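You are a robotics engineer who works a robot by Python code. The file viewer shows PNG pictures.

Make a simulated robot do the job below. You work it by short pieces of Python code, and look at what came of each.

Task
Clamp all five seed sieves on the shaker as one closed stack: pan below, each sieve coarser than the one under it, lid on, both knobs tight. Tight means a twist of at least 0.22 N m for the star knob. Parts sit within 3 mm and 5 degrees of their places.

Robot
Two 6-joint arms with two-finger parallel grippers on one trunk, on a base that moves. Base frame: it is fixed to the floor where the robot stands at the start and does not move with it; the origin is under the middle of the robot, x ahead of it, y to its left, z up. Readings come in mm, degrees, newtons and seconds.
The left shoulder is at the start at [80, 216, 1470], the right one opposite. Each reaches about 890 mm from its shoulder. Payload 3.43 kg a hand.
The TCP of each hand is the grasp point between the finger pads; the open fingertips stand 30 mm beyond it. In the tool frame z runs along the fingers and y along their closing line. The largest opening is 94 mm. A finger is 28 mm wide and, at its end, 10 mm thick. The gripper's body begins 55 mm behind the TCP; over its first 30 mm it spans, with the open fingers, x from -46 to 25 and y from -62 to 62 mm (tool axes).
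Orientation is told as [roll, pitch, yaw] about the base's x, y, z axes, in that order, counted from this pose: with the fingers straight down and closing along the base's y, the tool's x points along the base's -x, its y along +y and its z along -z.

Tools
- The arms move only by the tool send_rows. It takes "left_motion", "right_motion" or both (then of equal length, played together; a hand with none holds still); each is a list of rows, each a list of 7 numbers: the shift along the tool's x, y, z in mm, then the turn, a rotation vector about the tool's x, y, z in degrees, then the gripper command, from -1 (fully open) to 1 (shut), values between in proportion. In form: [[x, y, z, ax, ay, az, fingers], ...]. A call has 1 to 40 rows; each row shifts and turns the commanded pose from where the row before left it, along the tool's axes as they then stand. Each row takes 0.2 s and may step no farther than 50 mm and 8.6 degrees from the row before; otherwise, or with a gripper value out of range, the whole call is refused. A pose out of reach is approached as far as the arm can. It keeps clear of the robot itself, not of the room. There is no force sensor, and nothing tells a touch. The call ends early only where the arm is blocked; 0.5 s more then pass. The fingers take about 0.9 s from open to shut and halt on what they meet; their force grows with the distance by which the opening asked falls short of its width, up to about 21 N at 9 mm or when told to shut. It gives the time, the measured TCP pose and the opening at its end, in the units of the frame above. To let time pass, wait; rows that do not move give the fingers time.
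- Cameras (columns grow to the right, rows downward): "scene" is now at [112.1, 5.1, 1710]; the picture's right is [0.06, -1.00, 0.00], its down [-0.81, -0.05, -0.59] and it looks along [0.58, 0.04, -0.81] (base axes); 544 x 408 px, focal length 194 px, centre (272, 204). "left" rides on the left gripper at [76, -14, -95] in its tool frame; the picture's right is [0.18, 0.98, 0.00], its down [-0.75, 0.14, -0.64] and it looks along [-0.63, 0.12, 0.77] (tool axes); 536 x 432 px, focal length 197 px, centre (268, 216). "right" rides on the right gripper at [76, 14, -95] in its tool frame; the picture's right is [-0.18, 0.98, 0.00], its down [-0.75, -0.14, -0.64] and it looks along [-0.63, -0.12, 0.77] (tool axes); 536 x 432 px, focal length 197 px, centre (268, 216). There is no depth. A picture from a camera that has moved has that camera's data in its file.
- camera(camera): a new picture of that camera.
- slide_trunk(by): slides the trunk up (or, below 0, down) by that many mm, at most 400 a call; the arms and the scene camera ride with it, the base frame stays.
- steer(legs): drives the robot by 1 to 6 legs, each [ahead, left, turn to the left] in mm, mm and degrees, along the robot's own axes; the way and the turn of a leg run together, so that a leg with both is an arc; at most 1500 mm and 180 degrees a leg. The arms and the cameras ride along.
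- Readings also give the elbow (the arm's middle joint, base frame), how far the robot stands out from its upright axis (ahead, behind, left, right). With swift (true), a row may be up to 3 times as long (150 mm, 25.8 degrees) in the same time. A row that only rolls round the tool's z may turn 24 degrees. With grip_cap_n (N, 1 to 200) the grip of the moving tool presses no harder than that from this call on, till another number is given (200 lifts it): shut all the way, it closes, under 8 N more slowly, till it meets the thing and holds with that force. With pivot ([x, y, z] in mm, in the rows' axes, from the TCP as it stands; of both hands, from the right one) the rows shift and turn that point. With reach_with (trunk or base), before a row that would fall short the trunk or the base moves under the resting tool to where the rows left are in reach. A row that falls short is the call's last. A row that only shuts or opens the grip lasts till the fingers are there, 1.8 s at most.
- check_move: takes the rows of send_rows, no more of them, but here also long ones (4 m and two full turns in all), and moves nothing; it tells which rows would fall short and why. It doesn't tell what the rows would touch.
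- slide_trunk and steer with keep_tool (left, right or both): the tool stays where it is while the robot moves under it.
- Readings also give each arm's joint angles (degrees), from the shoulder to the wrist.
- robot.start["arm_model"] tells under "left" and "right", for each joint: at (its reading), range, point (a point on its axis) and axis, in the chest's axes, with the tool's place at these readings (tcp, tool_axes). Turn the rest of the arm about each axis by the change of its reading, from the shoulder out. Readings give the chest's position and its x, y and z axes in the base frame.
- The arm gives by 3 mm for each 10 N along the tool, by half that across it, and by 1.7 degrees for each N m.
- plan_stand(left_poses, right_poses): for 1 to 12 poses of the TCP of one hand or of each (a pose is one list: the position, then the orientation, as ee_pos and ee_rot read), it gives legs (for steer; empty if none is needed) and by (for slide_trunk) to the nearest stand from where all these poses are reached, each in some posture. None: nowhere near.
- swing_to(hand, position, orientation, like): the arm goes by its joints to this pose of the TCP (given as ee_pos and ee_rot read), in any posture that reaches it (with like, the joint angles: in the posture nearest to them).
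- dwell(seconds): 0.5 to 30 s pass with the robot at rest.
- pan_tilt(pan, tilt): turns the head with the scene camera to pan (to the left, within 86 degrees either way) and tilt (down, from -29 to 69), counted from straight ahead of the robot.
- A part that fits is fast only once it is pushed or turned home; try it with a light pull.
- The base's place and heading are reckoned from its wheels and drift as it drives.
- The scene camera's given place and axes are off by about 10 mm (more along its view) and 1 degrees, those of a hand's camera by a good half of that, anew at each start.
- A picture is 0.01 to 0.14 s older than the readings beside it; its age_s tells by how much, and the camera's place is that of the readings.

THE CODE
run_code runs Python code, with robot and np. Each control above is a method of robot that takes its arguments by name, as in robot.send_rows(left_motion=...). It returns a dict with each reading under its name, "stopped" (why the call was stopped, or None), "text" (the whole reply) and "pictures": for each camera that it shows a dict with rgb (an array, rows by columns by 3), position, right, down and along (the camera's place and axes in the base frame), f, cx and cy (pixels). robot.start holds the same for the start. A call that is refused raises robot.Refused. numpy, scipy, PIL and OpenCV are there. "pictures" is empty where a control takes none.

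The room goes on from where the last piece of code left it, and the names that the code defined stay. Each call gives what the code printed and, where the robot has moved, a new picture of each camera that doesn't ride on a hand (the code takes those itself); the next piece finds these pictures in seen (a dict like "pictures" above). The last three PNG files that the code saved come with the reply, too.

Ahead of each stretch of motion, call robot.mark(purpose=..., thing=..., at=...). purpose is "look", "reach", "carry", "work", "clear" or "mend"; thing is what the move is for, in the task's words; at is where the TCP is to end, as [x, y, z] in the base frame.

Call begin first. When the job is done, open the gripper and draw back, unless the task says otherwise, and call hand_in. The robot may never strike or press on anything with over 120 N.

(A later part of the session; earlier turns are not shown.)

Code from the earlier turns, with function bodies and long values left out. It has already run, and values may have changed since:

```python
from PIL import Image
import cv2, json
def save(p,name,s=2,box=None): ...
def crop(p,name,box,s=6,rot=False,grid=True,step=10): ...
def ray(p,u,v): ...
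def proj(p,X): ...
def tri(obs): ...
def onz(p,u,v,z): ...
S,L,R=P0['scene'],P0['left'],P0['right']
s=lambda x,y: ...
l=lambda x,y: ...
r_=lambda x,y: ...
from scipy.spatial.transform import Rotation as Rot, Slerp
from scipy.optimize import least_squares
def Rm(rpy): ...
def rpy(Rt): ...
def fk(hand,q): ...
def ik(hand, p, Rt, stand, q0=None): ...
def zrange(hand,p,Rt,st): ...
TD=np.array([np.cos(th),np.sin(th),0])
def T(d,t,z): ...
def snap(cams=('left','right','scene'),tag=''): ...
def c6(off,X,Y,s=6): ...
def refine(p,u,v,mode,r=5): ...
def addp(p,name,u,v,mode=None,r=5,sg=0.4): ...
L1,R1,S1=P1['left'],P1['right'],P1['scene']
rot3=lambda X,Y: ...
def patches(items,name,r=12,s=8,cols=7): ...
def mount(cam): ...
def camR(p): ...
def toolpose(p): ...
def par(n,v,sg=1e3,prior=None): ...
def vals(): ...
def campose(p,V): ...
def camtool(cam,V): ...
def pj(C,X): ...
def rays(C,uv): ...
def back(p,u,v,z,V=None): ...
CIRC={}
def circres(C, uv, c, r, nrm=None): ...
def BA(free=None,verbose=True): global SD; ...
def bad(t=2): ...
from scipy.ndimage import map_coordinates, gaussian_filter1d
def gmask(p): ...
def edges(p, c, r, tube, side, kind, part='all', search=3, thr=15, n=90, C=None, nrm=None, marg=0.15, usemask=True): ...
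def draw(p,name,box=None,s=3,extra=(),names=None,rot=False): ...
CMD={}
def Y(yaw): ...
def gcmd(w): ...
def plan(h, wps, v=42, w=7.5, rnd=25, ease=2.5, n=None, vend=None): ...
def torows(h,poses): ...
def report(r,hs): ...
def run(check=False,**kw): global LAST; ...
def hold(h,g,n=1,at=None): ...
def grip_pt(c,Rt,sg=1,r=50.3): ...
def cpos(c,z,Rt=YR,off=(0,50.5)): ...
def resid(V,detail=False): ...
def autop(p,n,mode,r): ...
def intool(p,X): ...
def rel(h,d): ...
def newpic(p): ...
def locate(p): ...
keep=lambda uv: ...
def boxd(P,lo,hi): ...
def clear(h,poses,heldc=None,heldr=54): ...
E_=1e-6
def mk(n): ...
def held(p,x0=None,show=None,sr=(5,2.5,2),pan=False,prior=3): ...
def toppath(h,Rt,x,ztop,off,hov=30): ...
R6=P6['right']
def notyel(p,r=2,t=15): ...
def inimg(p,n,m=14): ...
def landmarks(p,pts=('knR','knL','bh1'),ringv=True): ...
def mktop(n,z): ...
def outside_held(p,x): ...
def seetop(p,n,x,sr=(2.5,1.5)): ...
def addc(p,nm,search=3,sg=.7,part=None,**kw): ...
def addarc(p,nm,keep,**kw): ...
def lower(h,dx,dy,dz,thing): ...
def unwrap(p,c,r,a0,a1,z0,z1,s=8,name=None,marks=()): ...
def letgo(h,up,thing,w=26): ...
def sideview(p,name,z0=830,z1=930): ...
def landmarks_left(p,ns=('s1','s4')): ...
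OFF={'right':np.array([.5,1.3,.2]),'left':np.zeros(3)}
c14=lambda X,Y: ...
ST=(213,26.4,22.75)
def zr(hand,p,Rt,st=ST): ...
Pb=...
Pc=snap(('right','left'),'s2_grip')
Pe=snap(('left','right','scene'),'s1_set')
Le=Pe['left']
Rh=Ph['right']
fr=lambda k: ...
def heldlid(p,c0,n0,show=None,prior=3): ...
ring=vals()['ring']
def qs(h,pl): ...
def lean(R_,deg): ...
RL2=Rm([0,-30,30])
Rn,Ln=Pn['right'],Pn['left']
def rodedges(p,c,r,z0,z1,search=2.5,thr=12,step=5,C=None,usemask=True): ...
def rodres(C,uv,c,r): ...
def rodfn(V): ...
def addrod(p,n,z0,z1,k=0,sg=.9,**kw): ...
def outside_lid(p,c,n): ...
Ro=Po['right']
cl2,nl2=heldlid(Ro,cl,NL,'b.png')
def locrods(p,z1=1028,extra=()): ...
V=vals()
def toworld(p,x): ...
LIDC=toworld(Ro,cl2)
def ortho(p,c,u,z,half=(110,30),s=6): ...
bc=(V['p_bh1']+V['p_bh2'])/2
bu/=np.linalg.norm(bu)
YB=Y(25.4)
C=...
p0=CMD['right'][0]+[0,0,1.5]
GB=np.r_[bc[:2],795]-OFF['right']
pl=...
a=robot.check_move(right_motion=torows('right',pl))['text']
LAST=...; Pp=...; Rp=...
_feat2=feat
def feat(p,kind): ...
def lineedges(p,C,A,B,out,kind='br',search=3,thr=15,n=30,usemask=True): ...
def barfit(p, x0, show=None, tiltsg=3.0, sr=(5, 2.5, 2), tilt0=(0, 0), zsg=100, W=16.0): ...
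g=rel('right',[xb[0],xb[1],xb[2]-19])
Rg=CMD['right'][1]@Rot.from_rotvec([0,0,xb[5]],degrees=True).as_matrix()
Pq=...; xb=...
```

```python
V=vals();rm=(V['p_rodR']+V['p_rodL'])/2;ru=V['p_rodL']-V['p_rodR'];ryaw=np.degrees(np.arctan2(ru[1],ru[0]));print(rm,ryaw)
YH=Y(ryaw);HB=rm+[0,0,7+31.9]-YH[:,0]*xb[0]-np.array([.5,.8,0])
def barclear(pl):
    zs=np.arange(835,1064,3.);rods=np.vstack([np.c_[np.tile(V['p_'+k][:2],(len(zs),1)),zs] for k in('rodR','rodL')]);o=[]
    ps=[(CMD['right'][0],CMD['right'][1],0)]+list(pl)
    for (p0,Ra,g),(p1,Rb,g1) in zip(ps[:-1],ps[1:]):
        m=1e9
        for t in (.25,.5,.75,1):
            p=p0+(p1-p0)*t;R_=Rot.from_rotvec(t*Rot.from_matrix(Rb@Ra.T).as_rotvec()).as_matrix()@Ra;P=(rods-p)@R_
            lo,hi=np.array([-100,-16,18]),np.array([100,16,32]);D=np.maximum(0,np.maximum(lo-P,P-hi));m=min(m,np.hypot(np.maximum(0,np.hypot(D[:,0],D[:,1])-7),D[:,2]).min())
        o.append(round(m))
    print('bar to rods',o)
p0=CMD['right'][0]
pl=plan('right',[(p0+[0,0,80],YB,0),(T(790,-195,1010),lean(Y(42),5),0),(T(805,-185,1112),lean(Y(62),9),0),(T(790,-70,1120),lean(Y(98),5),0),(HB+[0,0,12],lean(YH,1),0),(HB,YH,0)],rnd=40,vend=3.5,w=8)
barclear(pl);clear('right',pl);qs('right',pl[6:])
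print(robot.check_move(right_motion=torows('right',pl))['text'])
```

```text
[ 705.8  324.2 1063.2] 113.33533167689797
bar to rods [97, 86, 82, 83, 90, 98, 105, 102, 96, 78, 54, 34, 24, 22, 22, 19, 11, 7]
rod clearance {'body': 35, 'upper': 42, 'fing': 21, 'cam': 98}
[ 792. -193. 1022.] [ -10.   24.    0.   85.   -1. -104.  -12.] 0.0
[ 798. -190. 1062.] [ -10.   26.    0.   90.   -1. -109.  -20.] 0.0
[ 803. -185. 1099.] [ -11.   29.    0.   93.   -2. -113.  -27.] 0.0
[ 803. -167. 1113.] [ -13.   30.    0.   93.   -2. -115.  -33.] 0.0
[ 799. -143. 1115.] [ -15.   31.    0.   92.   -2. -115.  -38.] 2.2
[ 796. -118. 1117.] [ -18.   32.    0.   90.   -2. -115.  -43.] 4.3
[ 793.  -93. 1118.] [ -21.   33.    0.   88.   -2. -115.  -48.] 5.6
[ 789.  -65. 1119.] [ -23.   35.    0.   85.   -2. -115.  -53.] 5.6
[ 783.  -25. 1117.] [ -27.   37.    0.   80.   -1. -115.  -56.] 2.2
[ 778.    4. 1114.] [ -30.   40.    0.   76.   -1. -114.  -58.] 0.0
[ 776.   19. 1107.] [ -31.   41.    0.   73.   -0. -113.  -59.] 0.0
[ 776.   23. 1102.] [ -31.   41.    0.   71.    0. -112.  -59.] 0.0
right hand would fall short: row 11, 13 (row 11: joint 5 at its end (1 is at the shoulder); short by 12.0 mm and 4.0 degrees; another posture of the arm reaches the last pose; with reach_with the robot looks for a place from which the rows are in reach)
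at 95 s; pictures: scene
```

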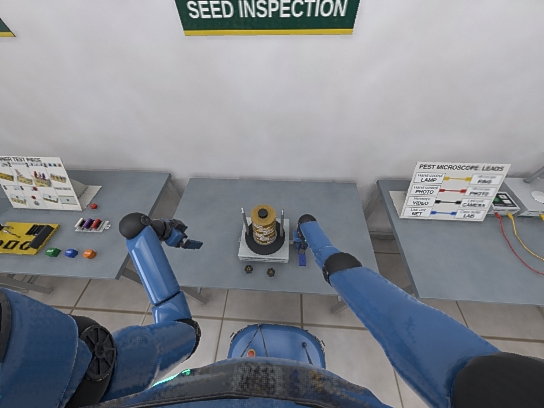

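```python
pl=plan('right',[(p0+[0,0,80],YB,0),(T(805,-195,1005),lean(Y(42),6),0),(T(835,-180,1108),lean(Y(62),11),0),(T(820,-60,1115),lean(Y(100),8),0),(HB+[0,0,10]+8*TD,lean(YH,2.5),0),(HB,YH,0)],rnd=40,vend=3.5,w=8)
barclear(pl);clear('right',pl);qs('right',pl[7:])
a=robot.check_move(right_motion=torows('right',pl))['text'];print(a)
if 'every row' in a:
    robot.mark(purpose='carry',thing='clamp bar',at=(HB-[0,0,37]).tolist())
    run(right=pl)
    Pr=snap(('left','right'),'bar_hover');Rr=Pr['right']
    xb2=barfit(Rr,xb)
    draw(Rr,'a.png',rot=True,names=['plat_d'],extra=[(vals()['p_'+k],4) for k in('rodR','rodL')]+[(LIDC,52.2)])
    crop(Pr['left'],'c.png',(130,150,260,290),9,rot=True)
```

```text
bar to rods [97, 86, 82, 84, 91, 100, 109, 111, 109, 92, 70, 52, 38, 26, 16, 16, 10, 7]
rod clearance {'body': 35, 'upper': 42, 'fing': 22, 'cam': 98}
[ 821. -187. 1061.] [ -10.   29.    0.   85.   -2. -105.  -21.] 0.0
[ 832. -180. 1098.] [ -11.   32.    0.   87.   -2. -108.  -28.] 0.0
[ 832. -159. 1109.] [ -13.   33.    0.   87.   -2. -109.  -34.] 0.0
[ 829. -135. 1111.] [ -15.   34.    0.   85.   -3. -110.  -39.] 0.0
[ 826. -110. 1112.] [ -18.   35.    0.   84.   -3. -110.  -45.] 0.0
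[ 823.  -85. 1114.] [ -21.   36.    0.   82.   -3. -110.  -50.] 0.0
[ 818.  -57. 1115.] [ -23.   38.    0.   80.   -3. -110.  -55.] 0.0
[ 802.  -19. 1114.] [ -27.   39.    0.   77.   -2. -111.  -58.] 0.0
[ 789.    8. 1112.] [ -30.   41.    0.   74.   -2. -112.  -59.] 0.0
[ 779.   20. 1105.] [ -31.   41.    0.   72.   -1. -112.  -59.] 0.0
[ 776.   23. 1102.] [ -31.   41.    0.   71.    0. -112.  -59.] 0.0
every row is in reach
t 99.5 stopped None chest [212.1, 27.0, 1468.9]
right cmd [ 705.1  323.8 1102.1] [  0.    0.  113.3] dpos [-0.5  1.9  2.4] drot [0.14, 0.17, 0.06] w 31.7 q [-31.6, 41.5, 0.0, 71.0, 0.2, -112.5, -59.2]
bar [0.25, -0.06, 18.53, 0.12, 0.34, 0.09] rms 0.22 [19, 32, 1, 0, 29, 0] holes(bottom) [82.3  0.  32. ] [-81.7  -0.2  33. ]
at 99 s; pictures: scene, a.png, c.png
```

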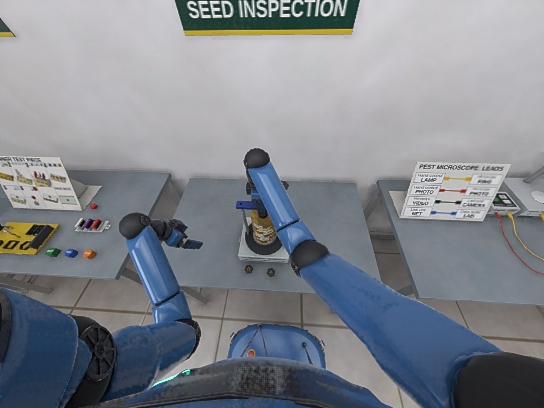

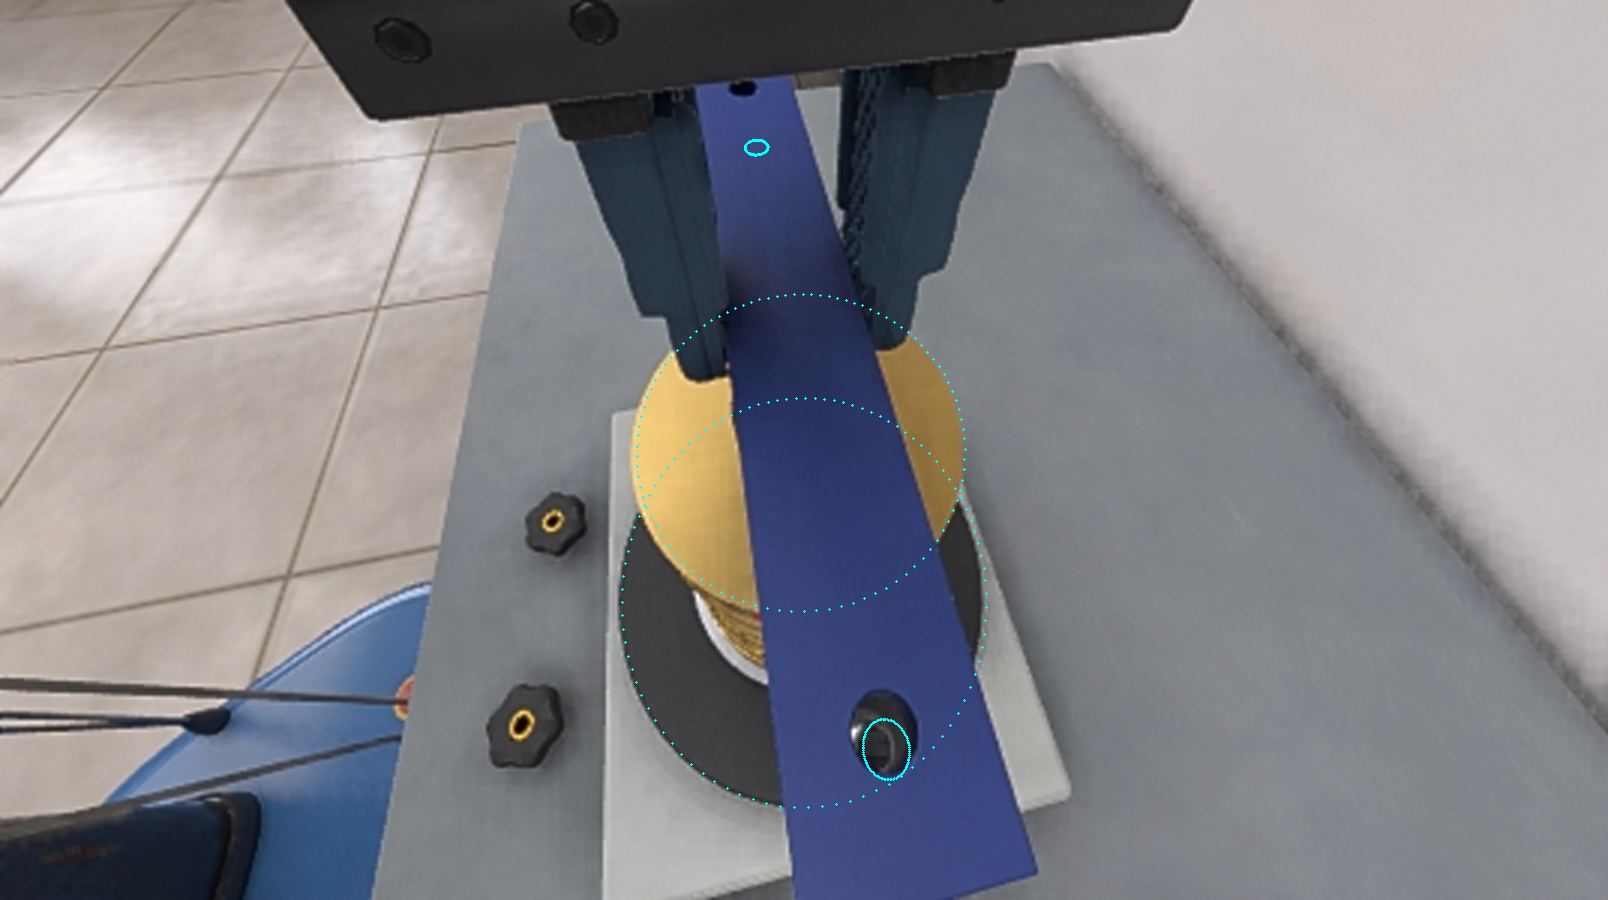

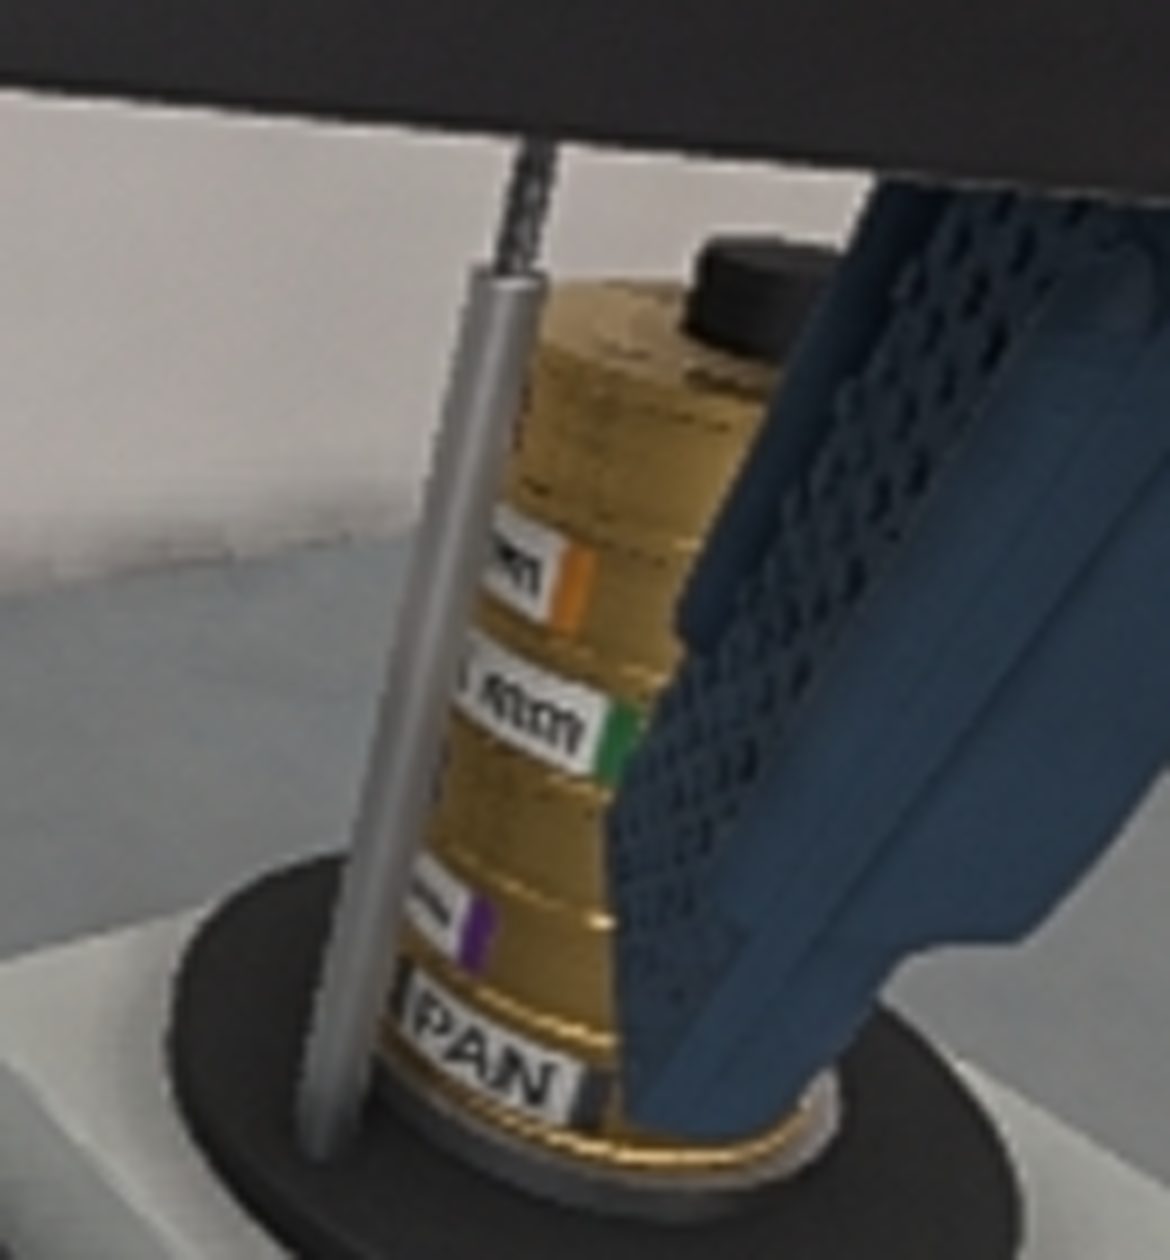

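```python
par('t_lid',LIDC,[.3,.3,.5]);par('lidr',[52.2],.3);CIRC['L_to']=lambda V:(V['t_lid'],V['lidr'][0],E_)
def notblue(p,r=3):
    F=feat(p,'br');return lambda uv:np.array([F[max(0,int(v)-r):int(v)+r+1,max(0,int(u)-r):int(u)+r+1].max()<30 for u,v in uv])
newpic(Rr);autop(Rr,'knR','brass',8);autop(Rr,'knL','brass',6)
for sr in (4,2):
    nb,ny=notblue(Rr),notyel(Rr)
    addarc(Rr,'plat_d',lambda uv:nb(uv)&ny(uv),thr=35,search=sr,marg=.05)
    addarc(Rr,'L_to',nb,thr=25,search=sr,part='far',marg=-.1,n=150)
    BA(lambda k:k in('t_lid','lidr','pic%d'%Rr['id']),verbose=False)
V=vals();print(np.round(V['pic%d'%Rr['id']],2),np.round(SD['pic%d'%Rr['id']],2),V['t_lid'],V['lidr'])
print('rods in tool',np.round(intool(Rr,V['p_rodR']),2).tolist(),np.round(intool(Rr,V['p_rodL']),2).tolist())
Rr2=dict(Rr);Rr2['rgb']=np.clip(Rr['rgb'].astype(float)*2.2,0,255).astype(np.uint8)
draw(Rr2,'a.png',box=(220,30,262,80),s=24,names=[],extra=[(V['p_rodR'],4),(V['p_shR'],7),(toworld(Rr,[82.3,0,32]),5),(toworld(Rr,[82.3,0,18]),5)])
crop(Rr2,'b.png',(220,30,262,80),24,grid=False)
draw(Rr,'c.png',box=(180,10,400,220),s=6,rot=True)
```

```text
knR [1.1 0.1]
knL [ 1.1 -0.1]
[ 0.8  0.8  0.5 -0.  -0.1  0. ] [0.5 0.5 0.6 0.1 0.1 0.1] [ 705.9  323.9 1015. ] [52.4]
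rods in tool [84.87, -0.53, 39.76] [-79.07, -1.26, 40.12]
at 99 s; pictures: a.png, b.png, c.png
```

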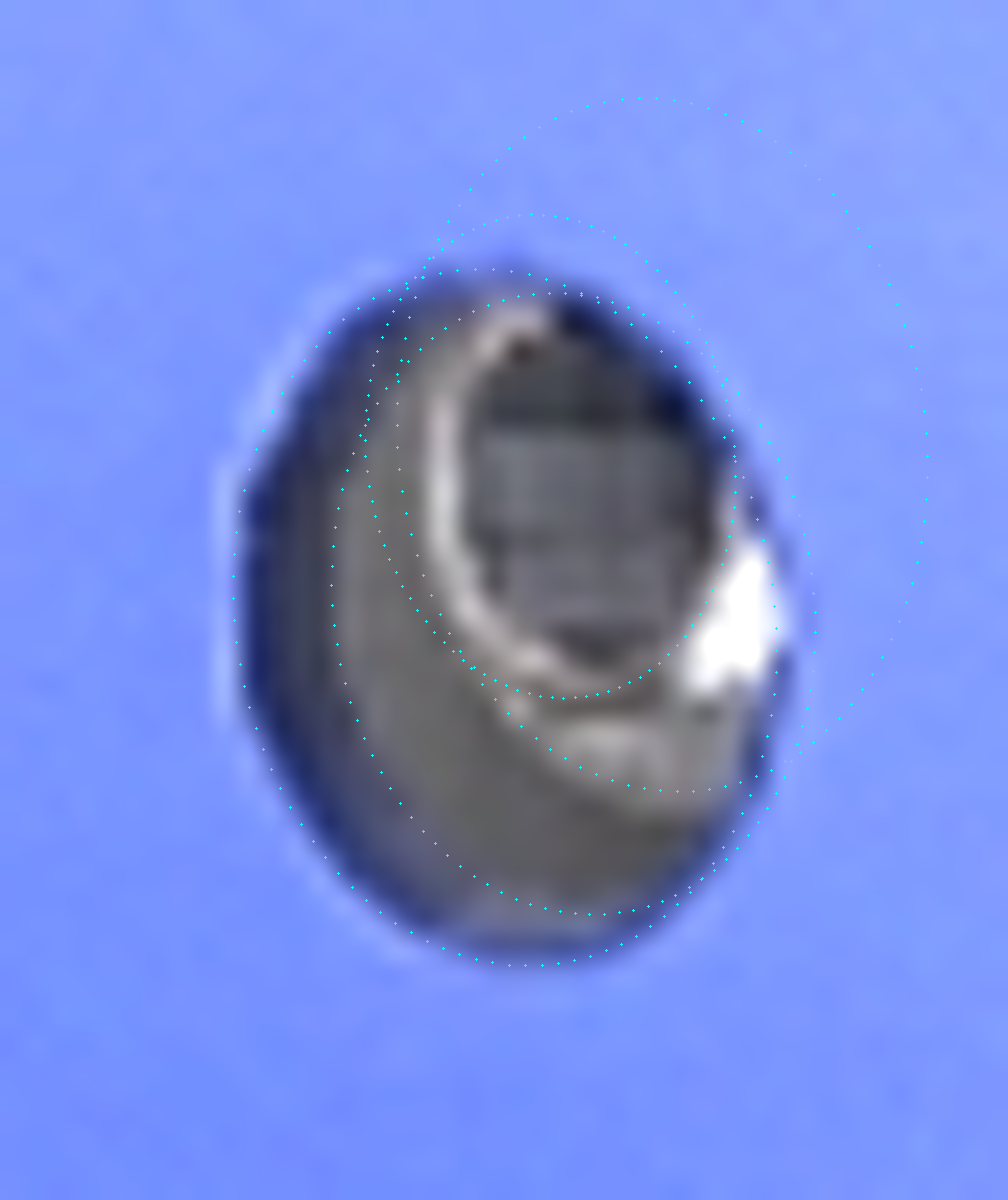

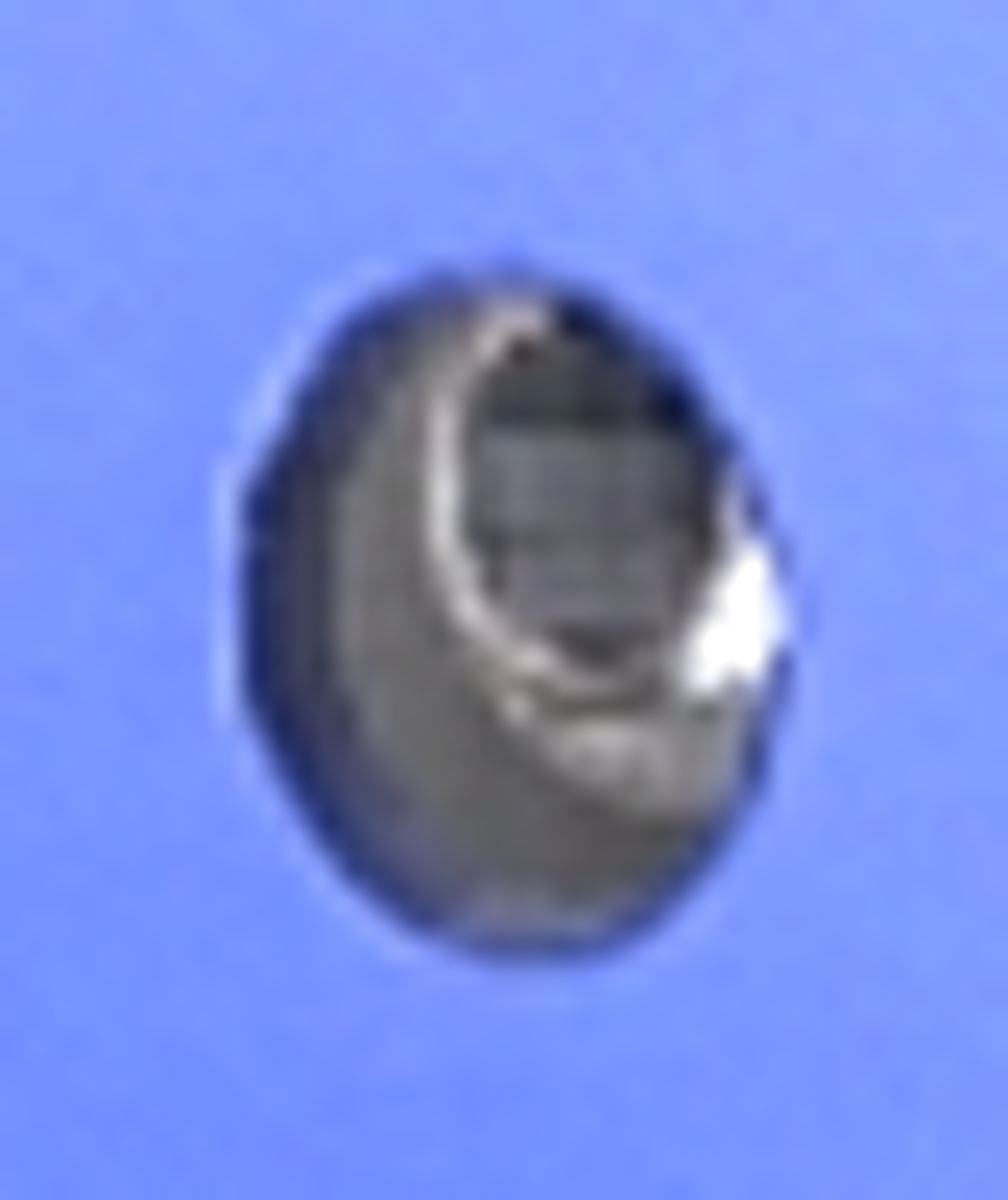

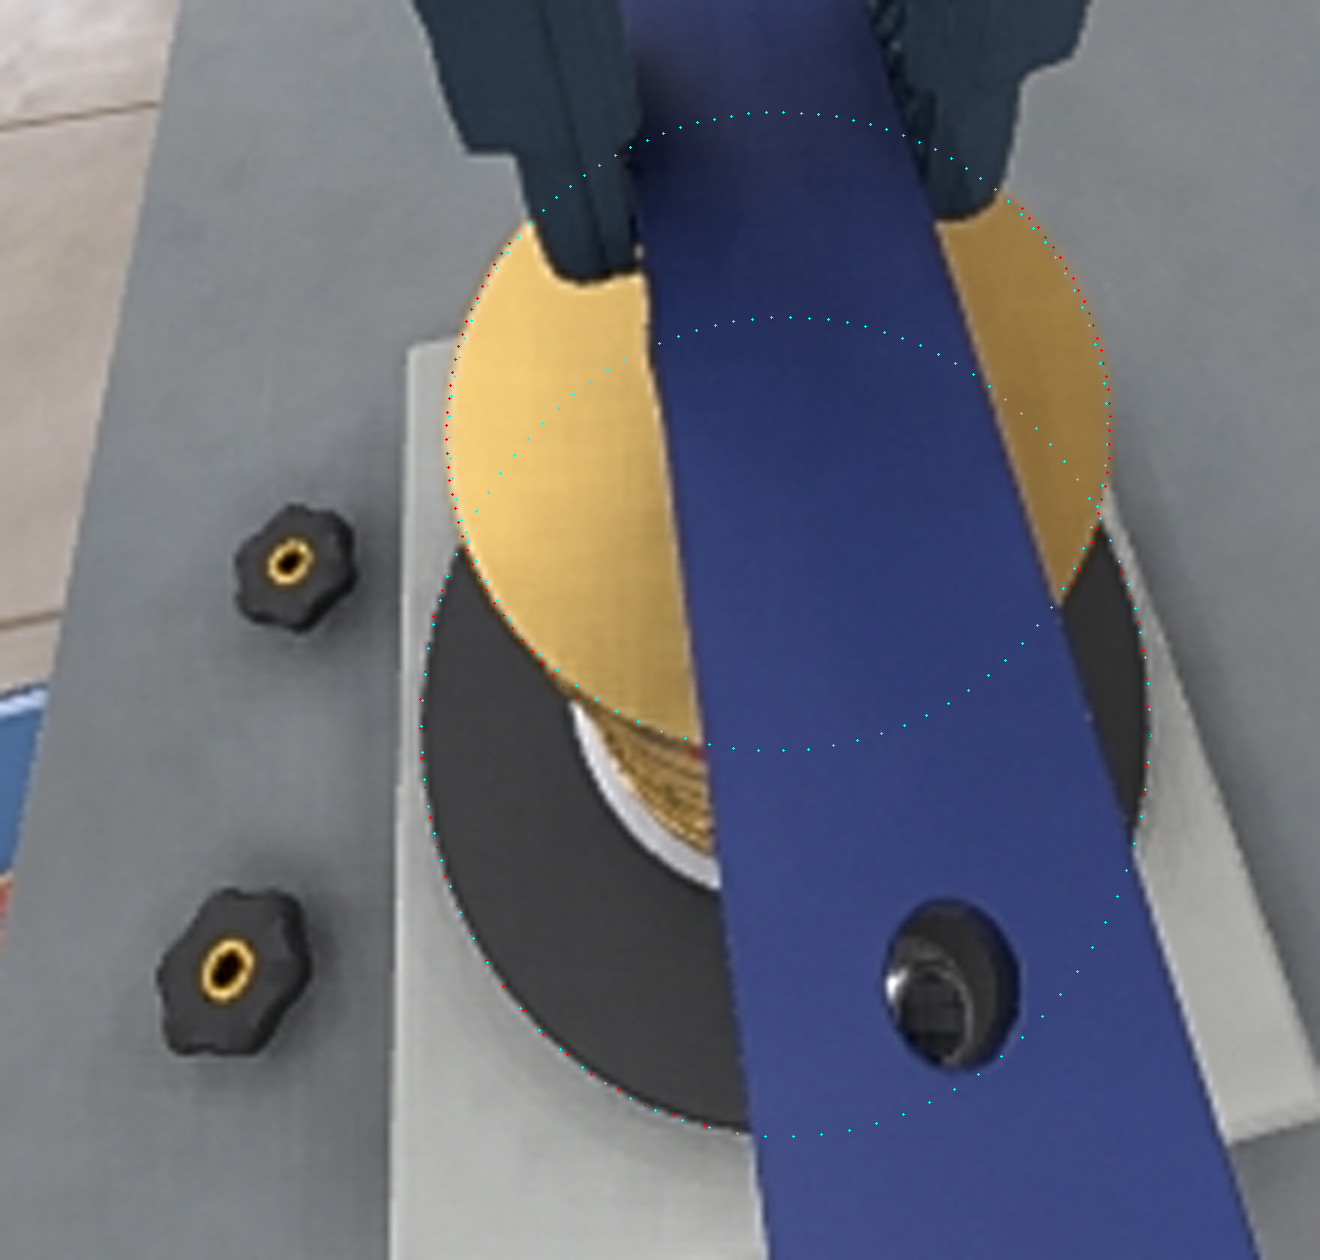

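```python
def relR(h,deg): return CMD[h][1]@Rot.from_rotvec(deg,degrees=True).as_matrix()
run(right=plan('right',[(rel('right',[2.1,-.45,4.5]),relR('right',[0,0,.25]),0)],n=2))
def barlook(tag):
    P=snap(('right',),tag);p=P['right'];newpic(p);autop(p,'knR','brass',8);autop(p,'knL','brass',6)
    for sr in (4,2):
        nb,ny=notblue(p),notyel(p)
        addarc(p,'plat_d',lambda uv:nb(uv)&ny(uv),thr=35,search=sr,marg=.05)
        addarc(p,'L_to',nb,thr=25,search=sr,part='far',marg=-.1,n=150)
        BA(lambda k:k=='pic%d'%p['id'],verbose=False)
    V=vals();x=barfit(p,xb)
    print('rods in tool',np.round(intool(p,V['p_rodR']),2).tolist(),np.round(intool(p,V['p_rodL']),2).tolist())
    q=dict(p);q['rgb']=np.clip(p['rgb'].astype(float)*2.2,0,255).astype(np.uint8)
    draw(q,'a.png',box=(220,30,262,80),s=24,names=[],extra=[(V['p_rodR'],4),(toworld(p,[82.3,0,32]),5),(toworld(p,[82.3,0,18]),5)])
    return p
Rs=barlook('bar_low')
```

```text
t 100.2 stopped None chest [212.3, 27.1, 1468.9]
right cmd [ 706.3  322.1 1097.6] [  0.    0.  113.1] dpos [0.6 2.  0.6] drot [0.05, 0.13, -0.09] w 31.7 q [-31.3, 41.2, 0.0, 70.9, 0.2, -112.0, -58.9]
knR [ 0.8 -0. ]
knL [ 0.6 -0.1]
bar [0.28, 0.11, 18.29, 1.73, 0.08, 0.02] rms 0.18 [19, 31, 1, 0, 28, 0] holes(bottom) [82.3 -0.3 32.2] [-81.7  -0.3  32.4]
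rods in tool [82.67, -0.95, 35.35] [-81.27, -0.01, 35.54]
at 100 s; pictures: scene, a.png
```

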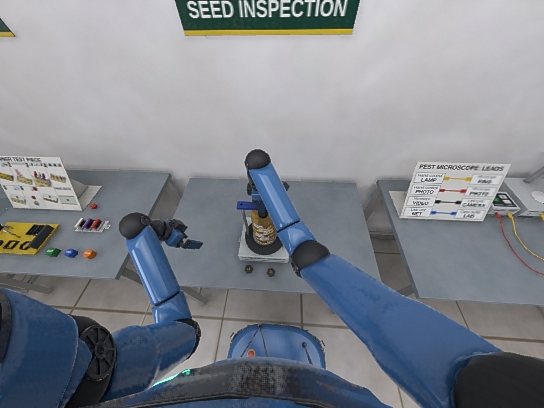

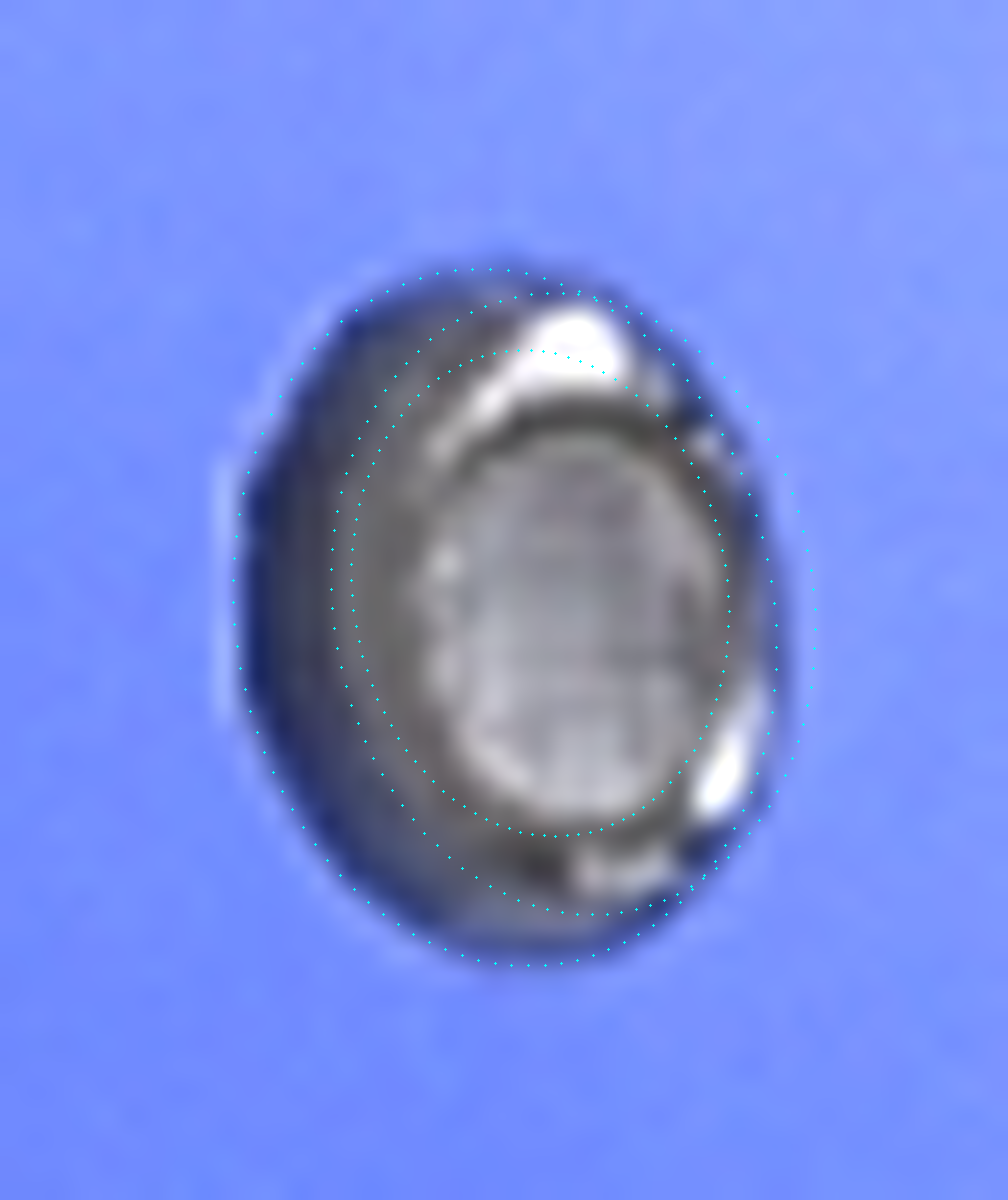

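```python
robot.mark(purpose='carry',thing='clamp bar',at=rel('right',[0,0,34]).tolist())
run(right=plan('right',[(rel('right',[-.1,0,10]),None,0)],v=4,ease=1))
Pt=snap(('right',),'bar_in');Rt_=Pt['right'];x=barfit(Rt_,xb)
lag=LAST['right_ee_pos'][2]-CMD['right'][0][2];print(lag)
if abs(x[4])<1.2 and lag<3:
    run(right=plan('right',[(rel('right',[0,0,24.5]),None,0)],v=10,ease=1.5,vend=2.5))
Pu=snap(('right','left'),'bar_set');Ru=Pu['right'];x=barfit(Ru,xb,'a.png')
crop(Pu['left'],'c.png',(130,150,260,290),9,rot=True)
```

```text
t 101.3 stopped None chest [212.0, 27.1, 1468.9]
right cmd [ 706.3  322.1 1087.6] [  0.    0.  113.1] dpos [0.5 2.3 1. ] drot [0.14, 0.17, 0.01] w 31.7 q [-31.3, 40.7, 0.0, 69.9, 0.2, -110.6, -59.0]
bar [0.28, 0.16, 18.22, 2.23, -0.08, -0.02] rms 0.21 [19, 31, 1, 0, 30, 0] holes(bottom) [82.3 -0.4 32.3] [-81.7  -0.4  32.1]
1.0235724121346266
t 102.6 stopped None chest [211.8, 27.1, 1469.0]
right cmd [ 706.3  322.1 1063.1] [  0.    0.  113.1] dpos [-1.   0.8  1.4] drot [-0.04, 0.09, 0.01] w 31.7 q [-31.3, 39.9, 0.0, 67.0, 0.1, -107.0, -59.0]
bar [0.37, 0.06, 18.76, 3.44, 0.48, 0.06] rms 0.21 [19, 31, 0, 0, 13, 0] holes(bottom) [82.5 -0.7 32.1] [-81.5  -0.9  33.4]
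at 103 s; pictures: scene, a.png, c.png
```

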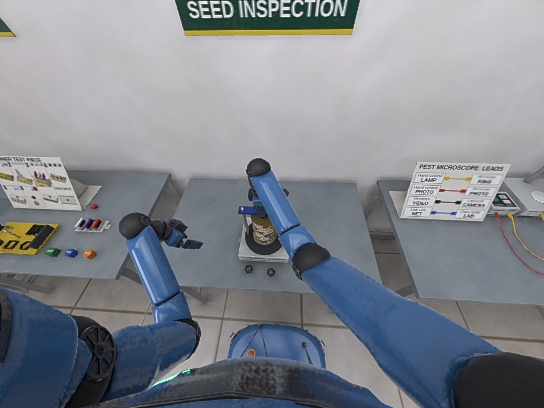

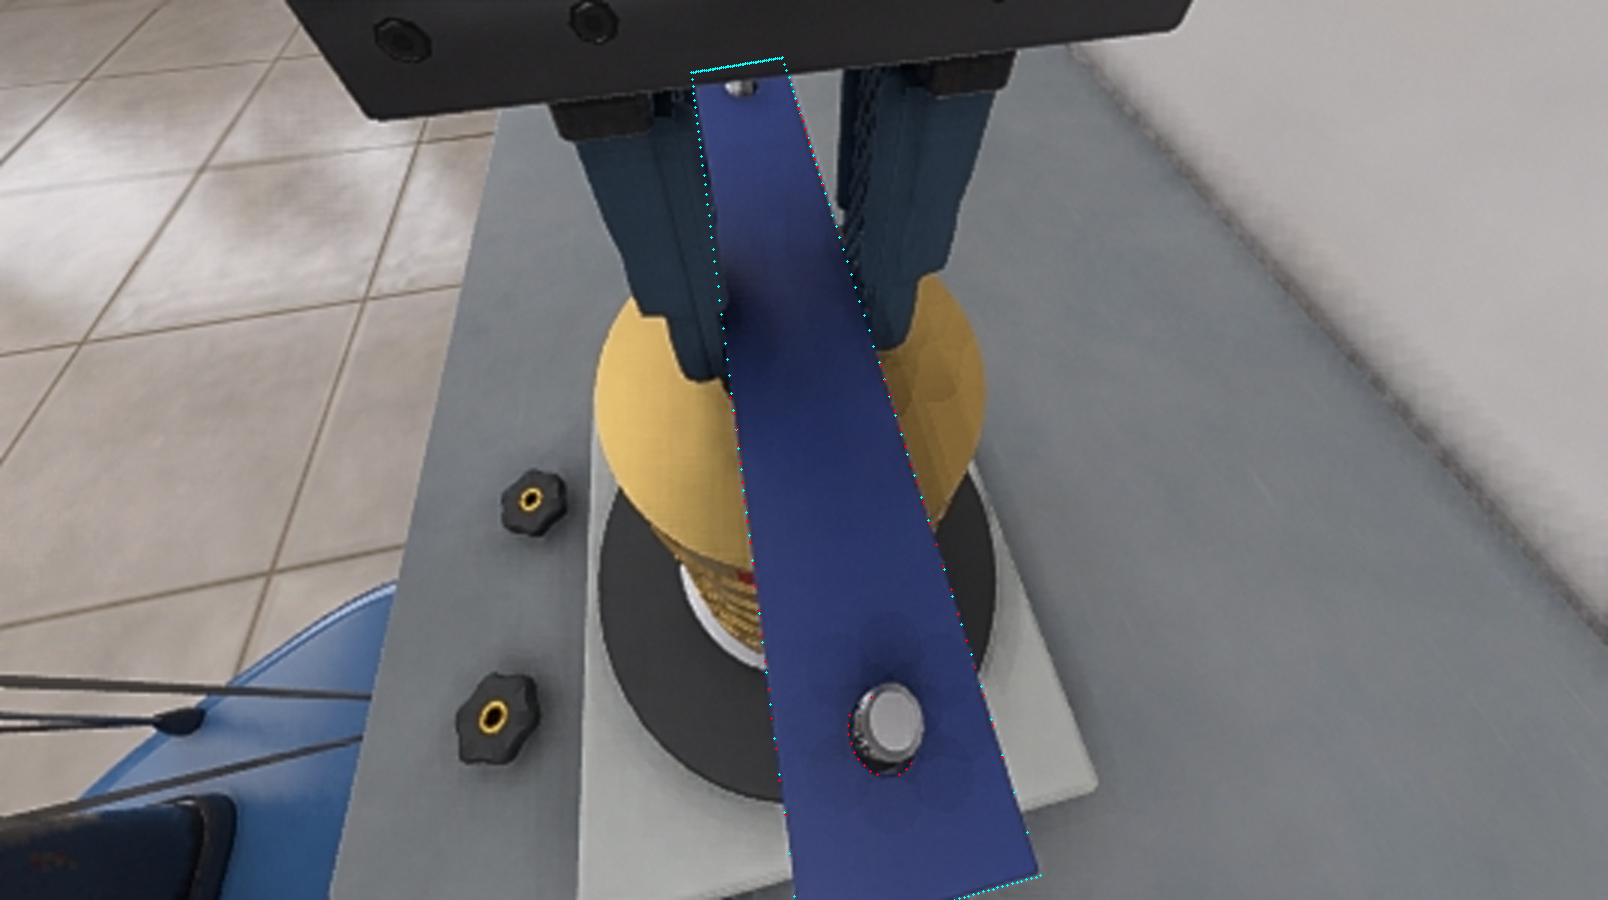

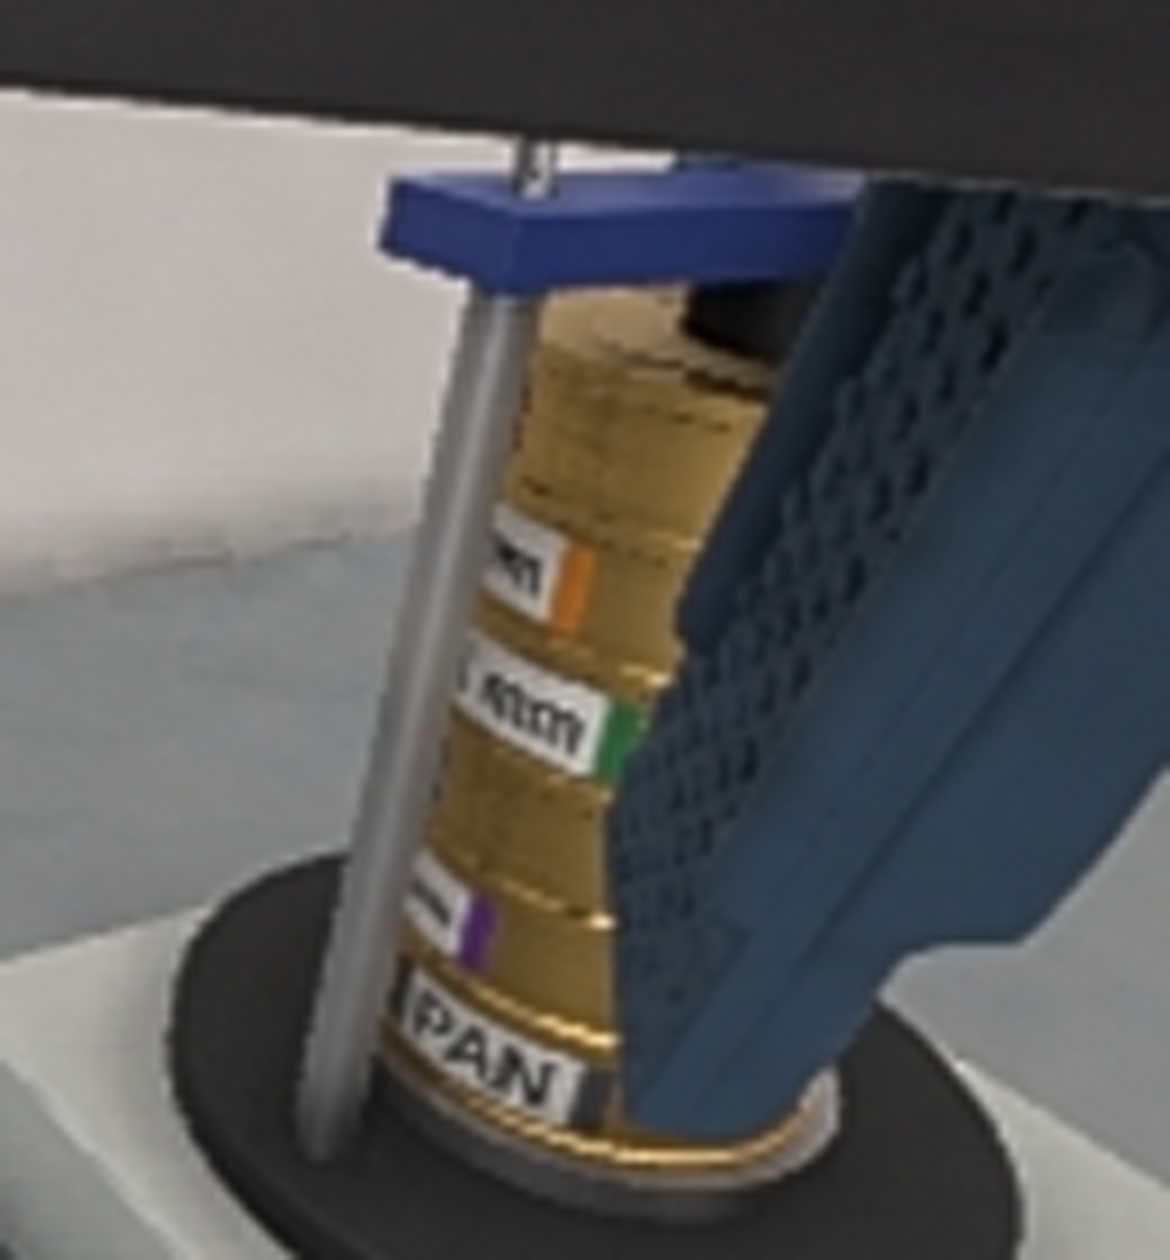

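```python
V=vals();ex=np.array([1.,0,0])
rows=[]
for k in('knL','knR'):
    rows.append(np.hstack([ortho(p,V['p_'+k],ex,779,half=(32,32),s=6) for p in (L,R6,Le,Rh)]))
Image.fromarray(np.vstack(rows)).save('a.png')
# side profile of the right knob from the lowest view
p=R;C=campose(p,V);c=V['p_knR'];v=(C[0]-c)*[1,1,0];v/=np.linalg.norm(v);u=np.array([-v[1],v[0],0])
def side(p,c,s=10):
    C=campose(p,vals());v=(C[0]-c)*[1,1,0];el=np.degrees(np.arctan2(C[0][2]-c[2],np.linalg.norm(v)));v/=np.linalg.norm(v);u=np.array([-v[1],v[0],0])
    A,Z=np.meshgrid(np.arange(-32,32,1/s),np.arange(30,-50,-1/s));X=c+A.reshape(-1,1)*u+Z.reshape(-1,1)*[0,0,1];U=pj(C,X).reshape(*A.shape,2).astype(np.float32)
    im=cv2.remap(np.clip(p['rgb']*1.6,0,255).astype(np.uint8),U[...,0],U[...,1],cv2.INTER_CUBIC)
    for z in range(-45,30,5): y=int((30-z)*s);cv2.line(im,(0,y),(10,y),(255,255,0),1);cv2.putText(im,str(z),(12,y+4),0,.4,(255,255,0),1)
    print('elev',el);return im
Image.fromarray(np.hstack([side(R,V['p_knR']),side(Pp['left'],V['p_knR']) ])).save('b.png')
crop(Pq['right'],'c.png',(330,0,536,150),6,rot=True)
```

```text
elev 36.27694935966108
elev 40.449827425107046
at 103 s; pictures: a.png, b.png, c.png
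```

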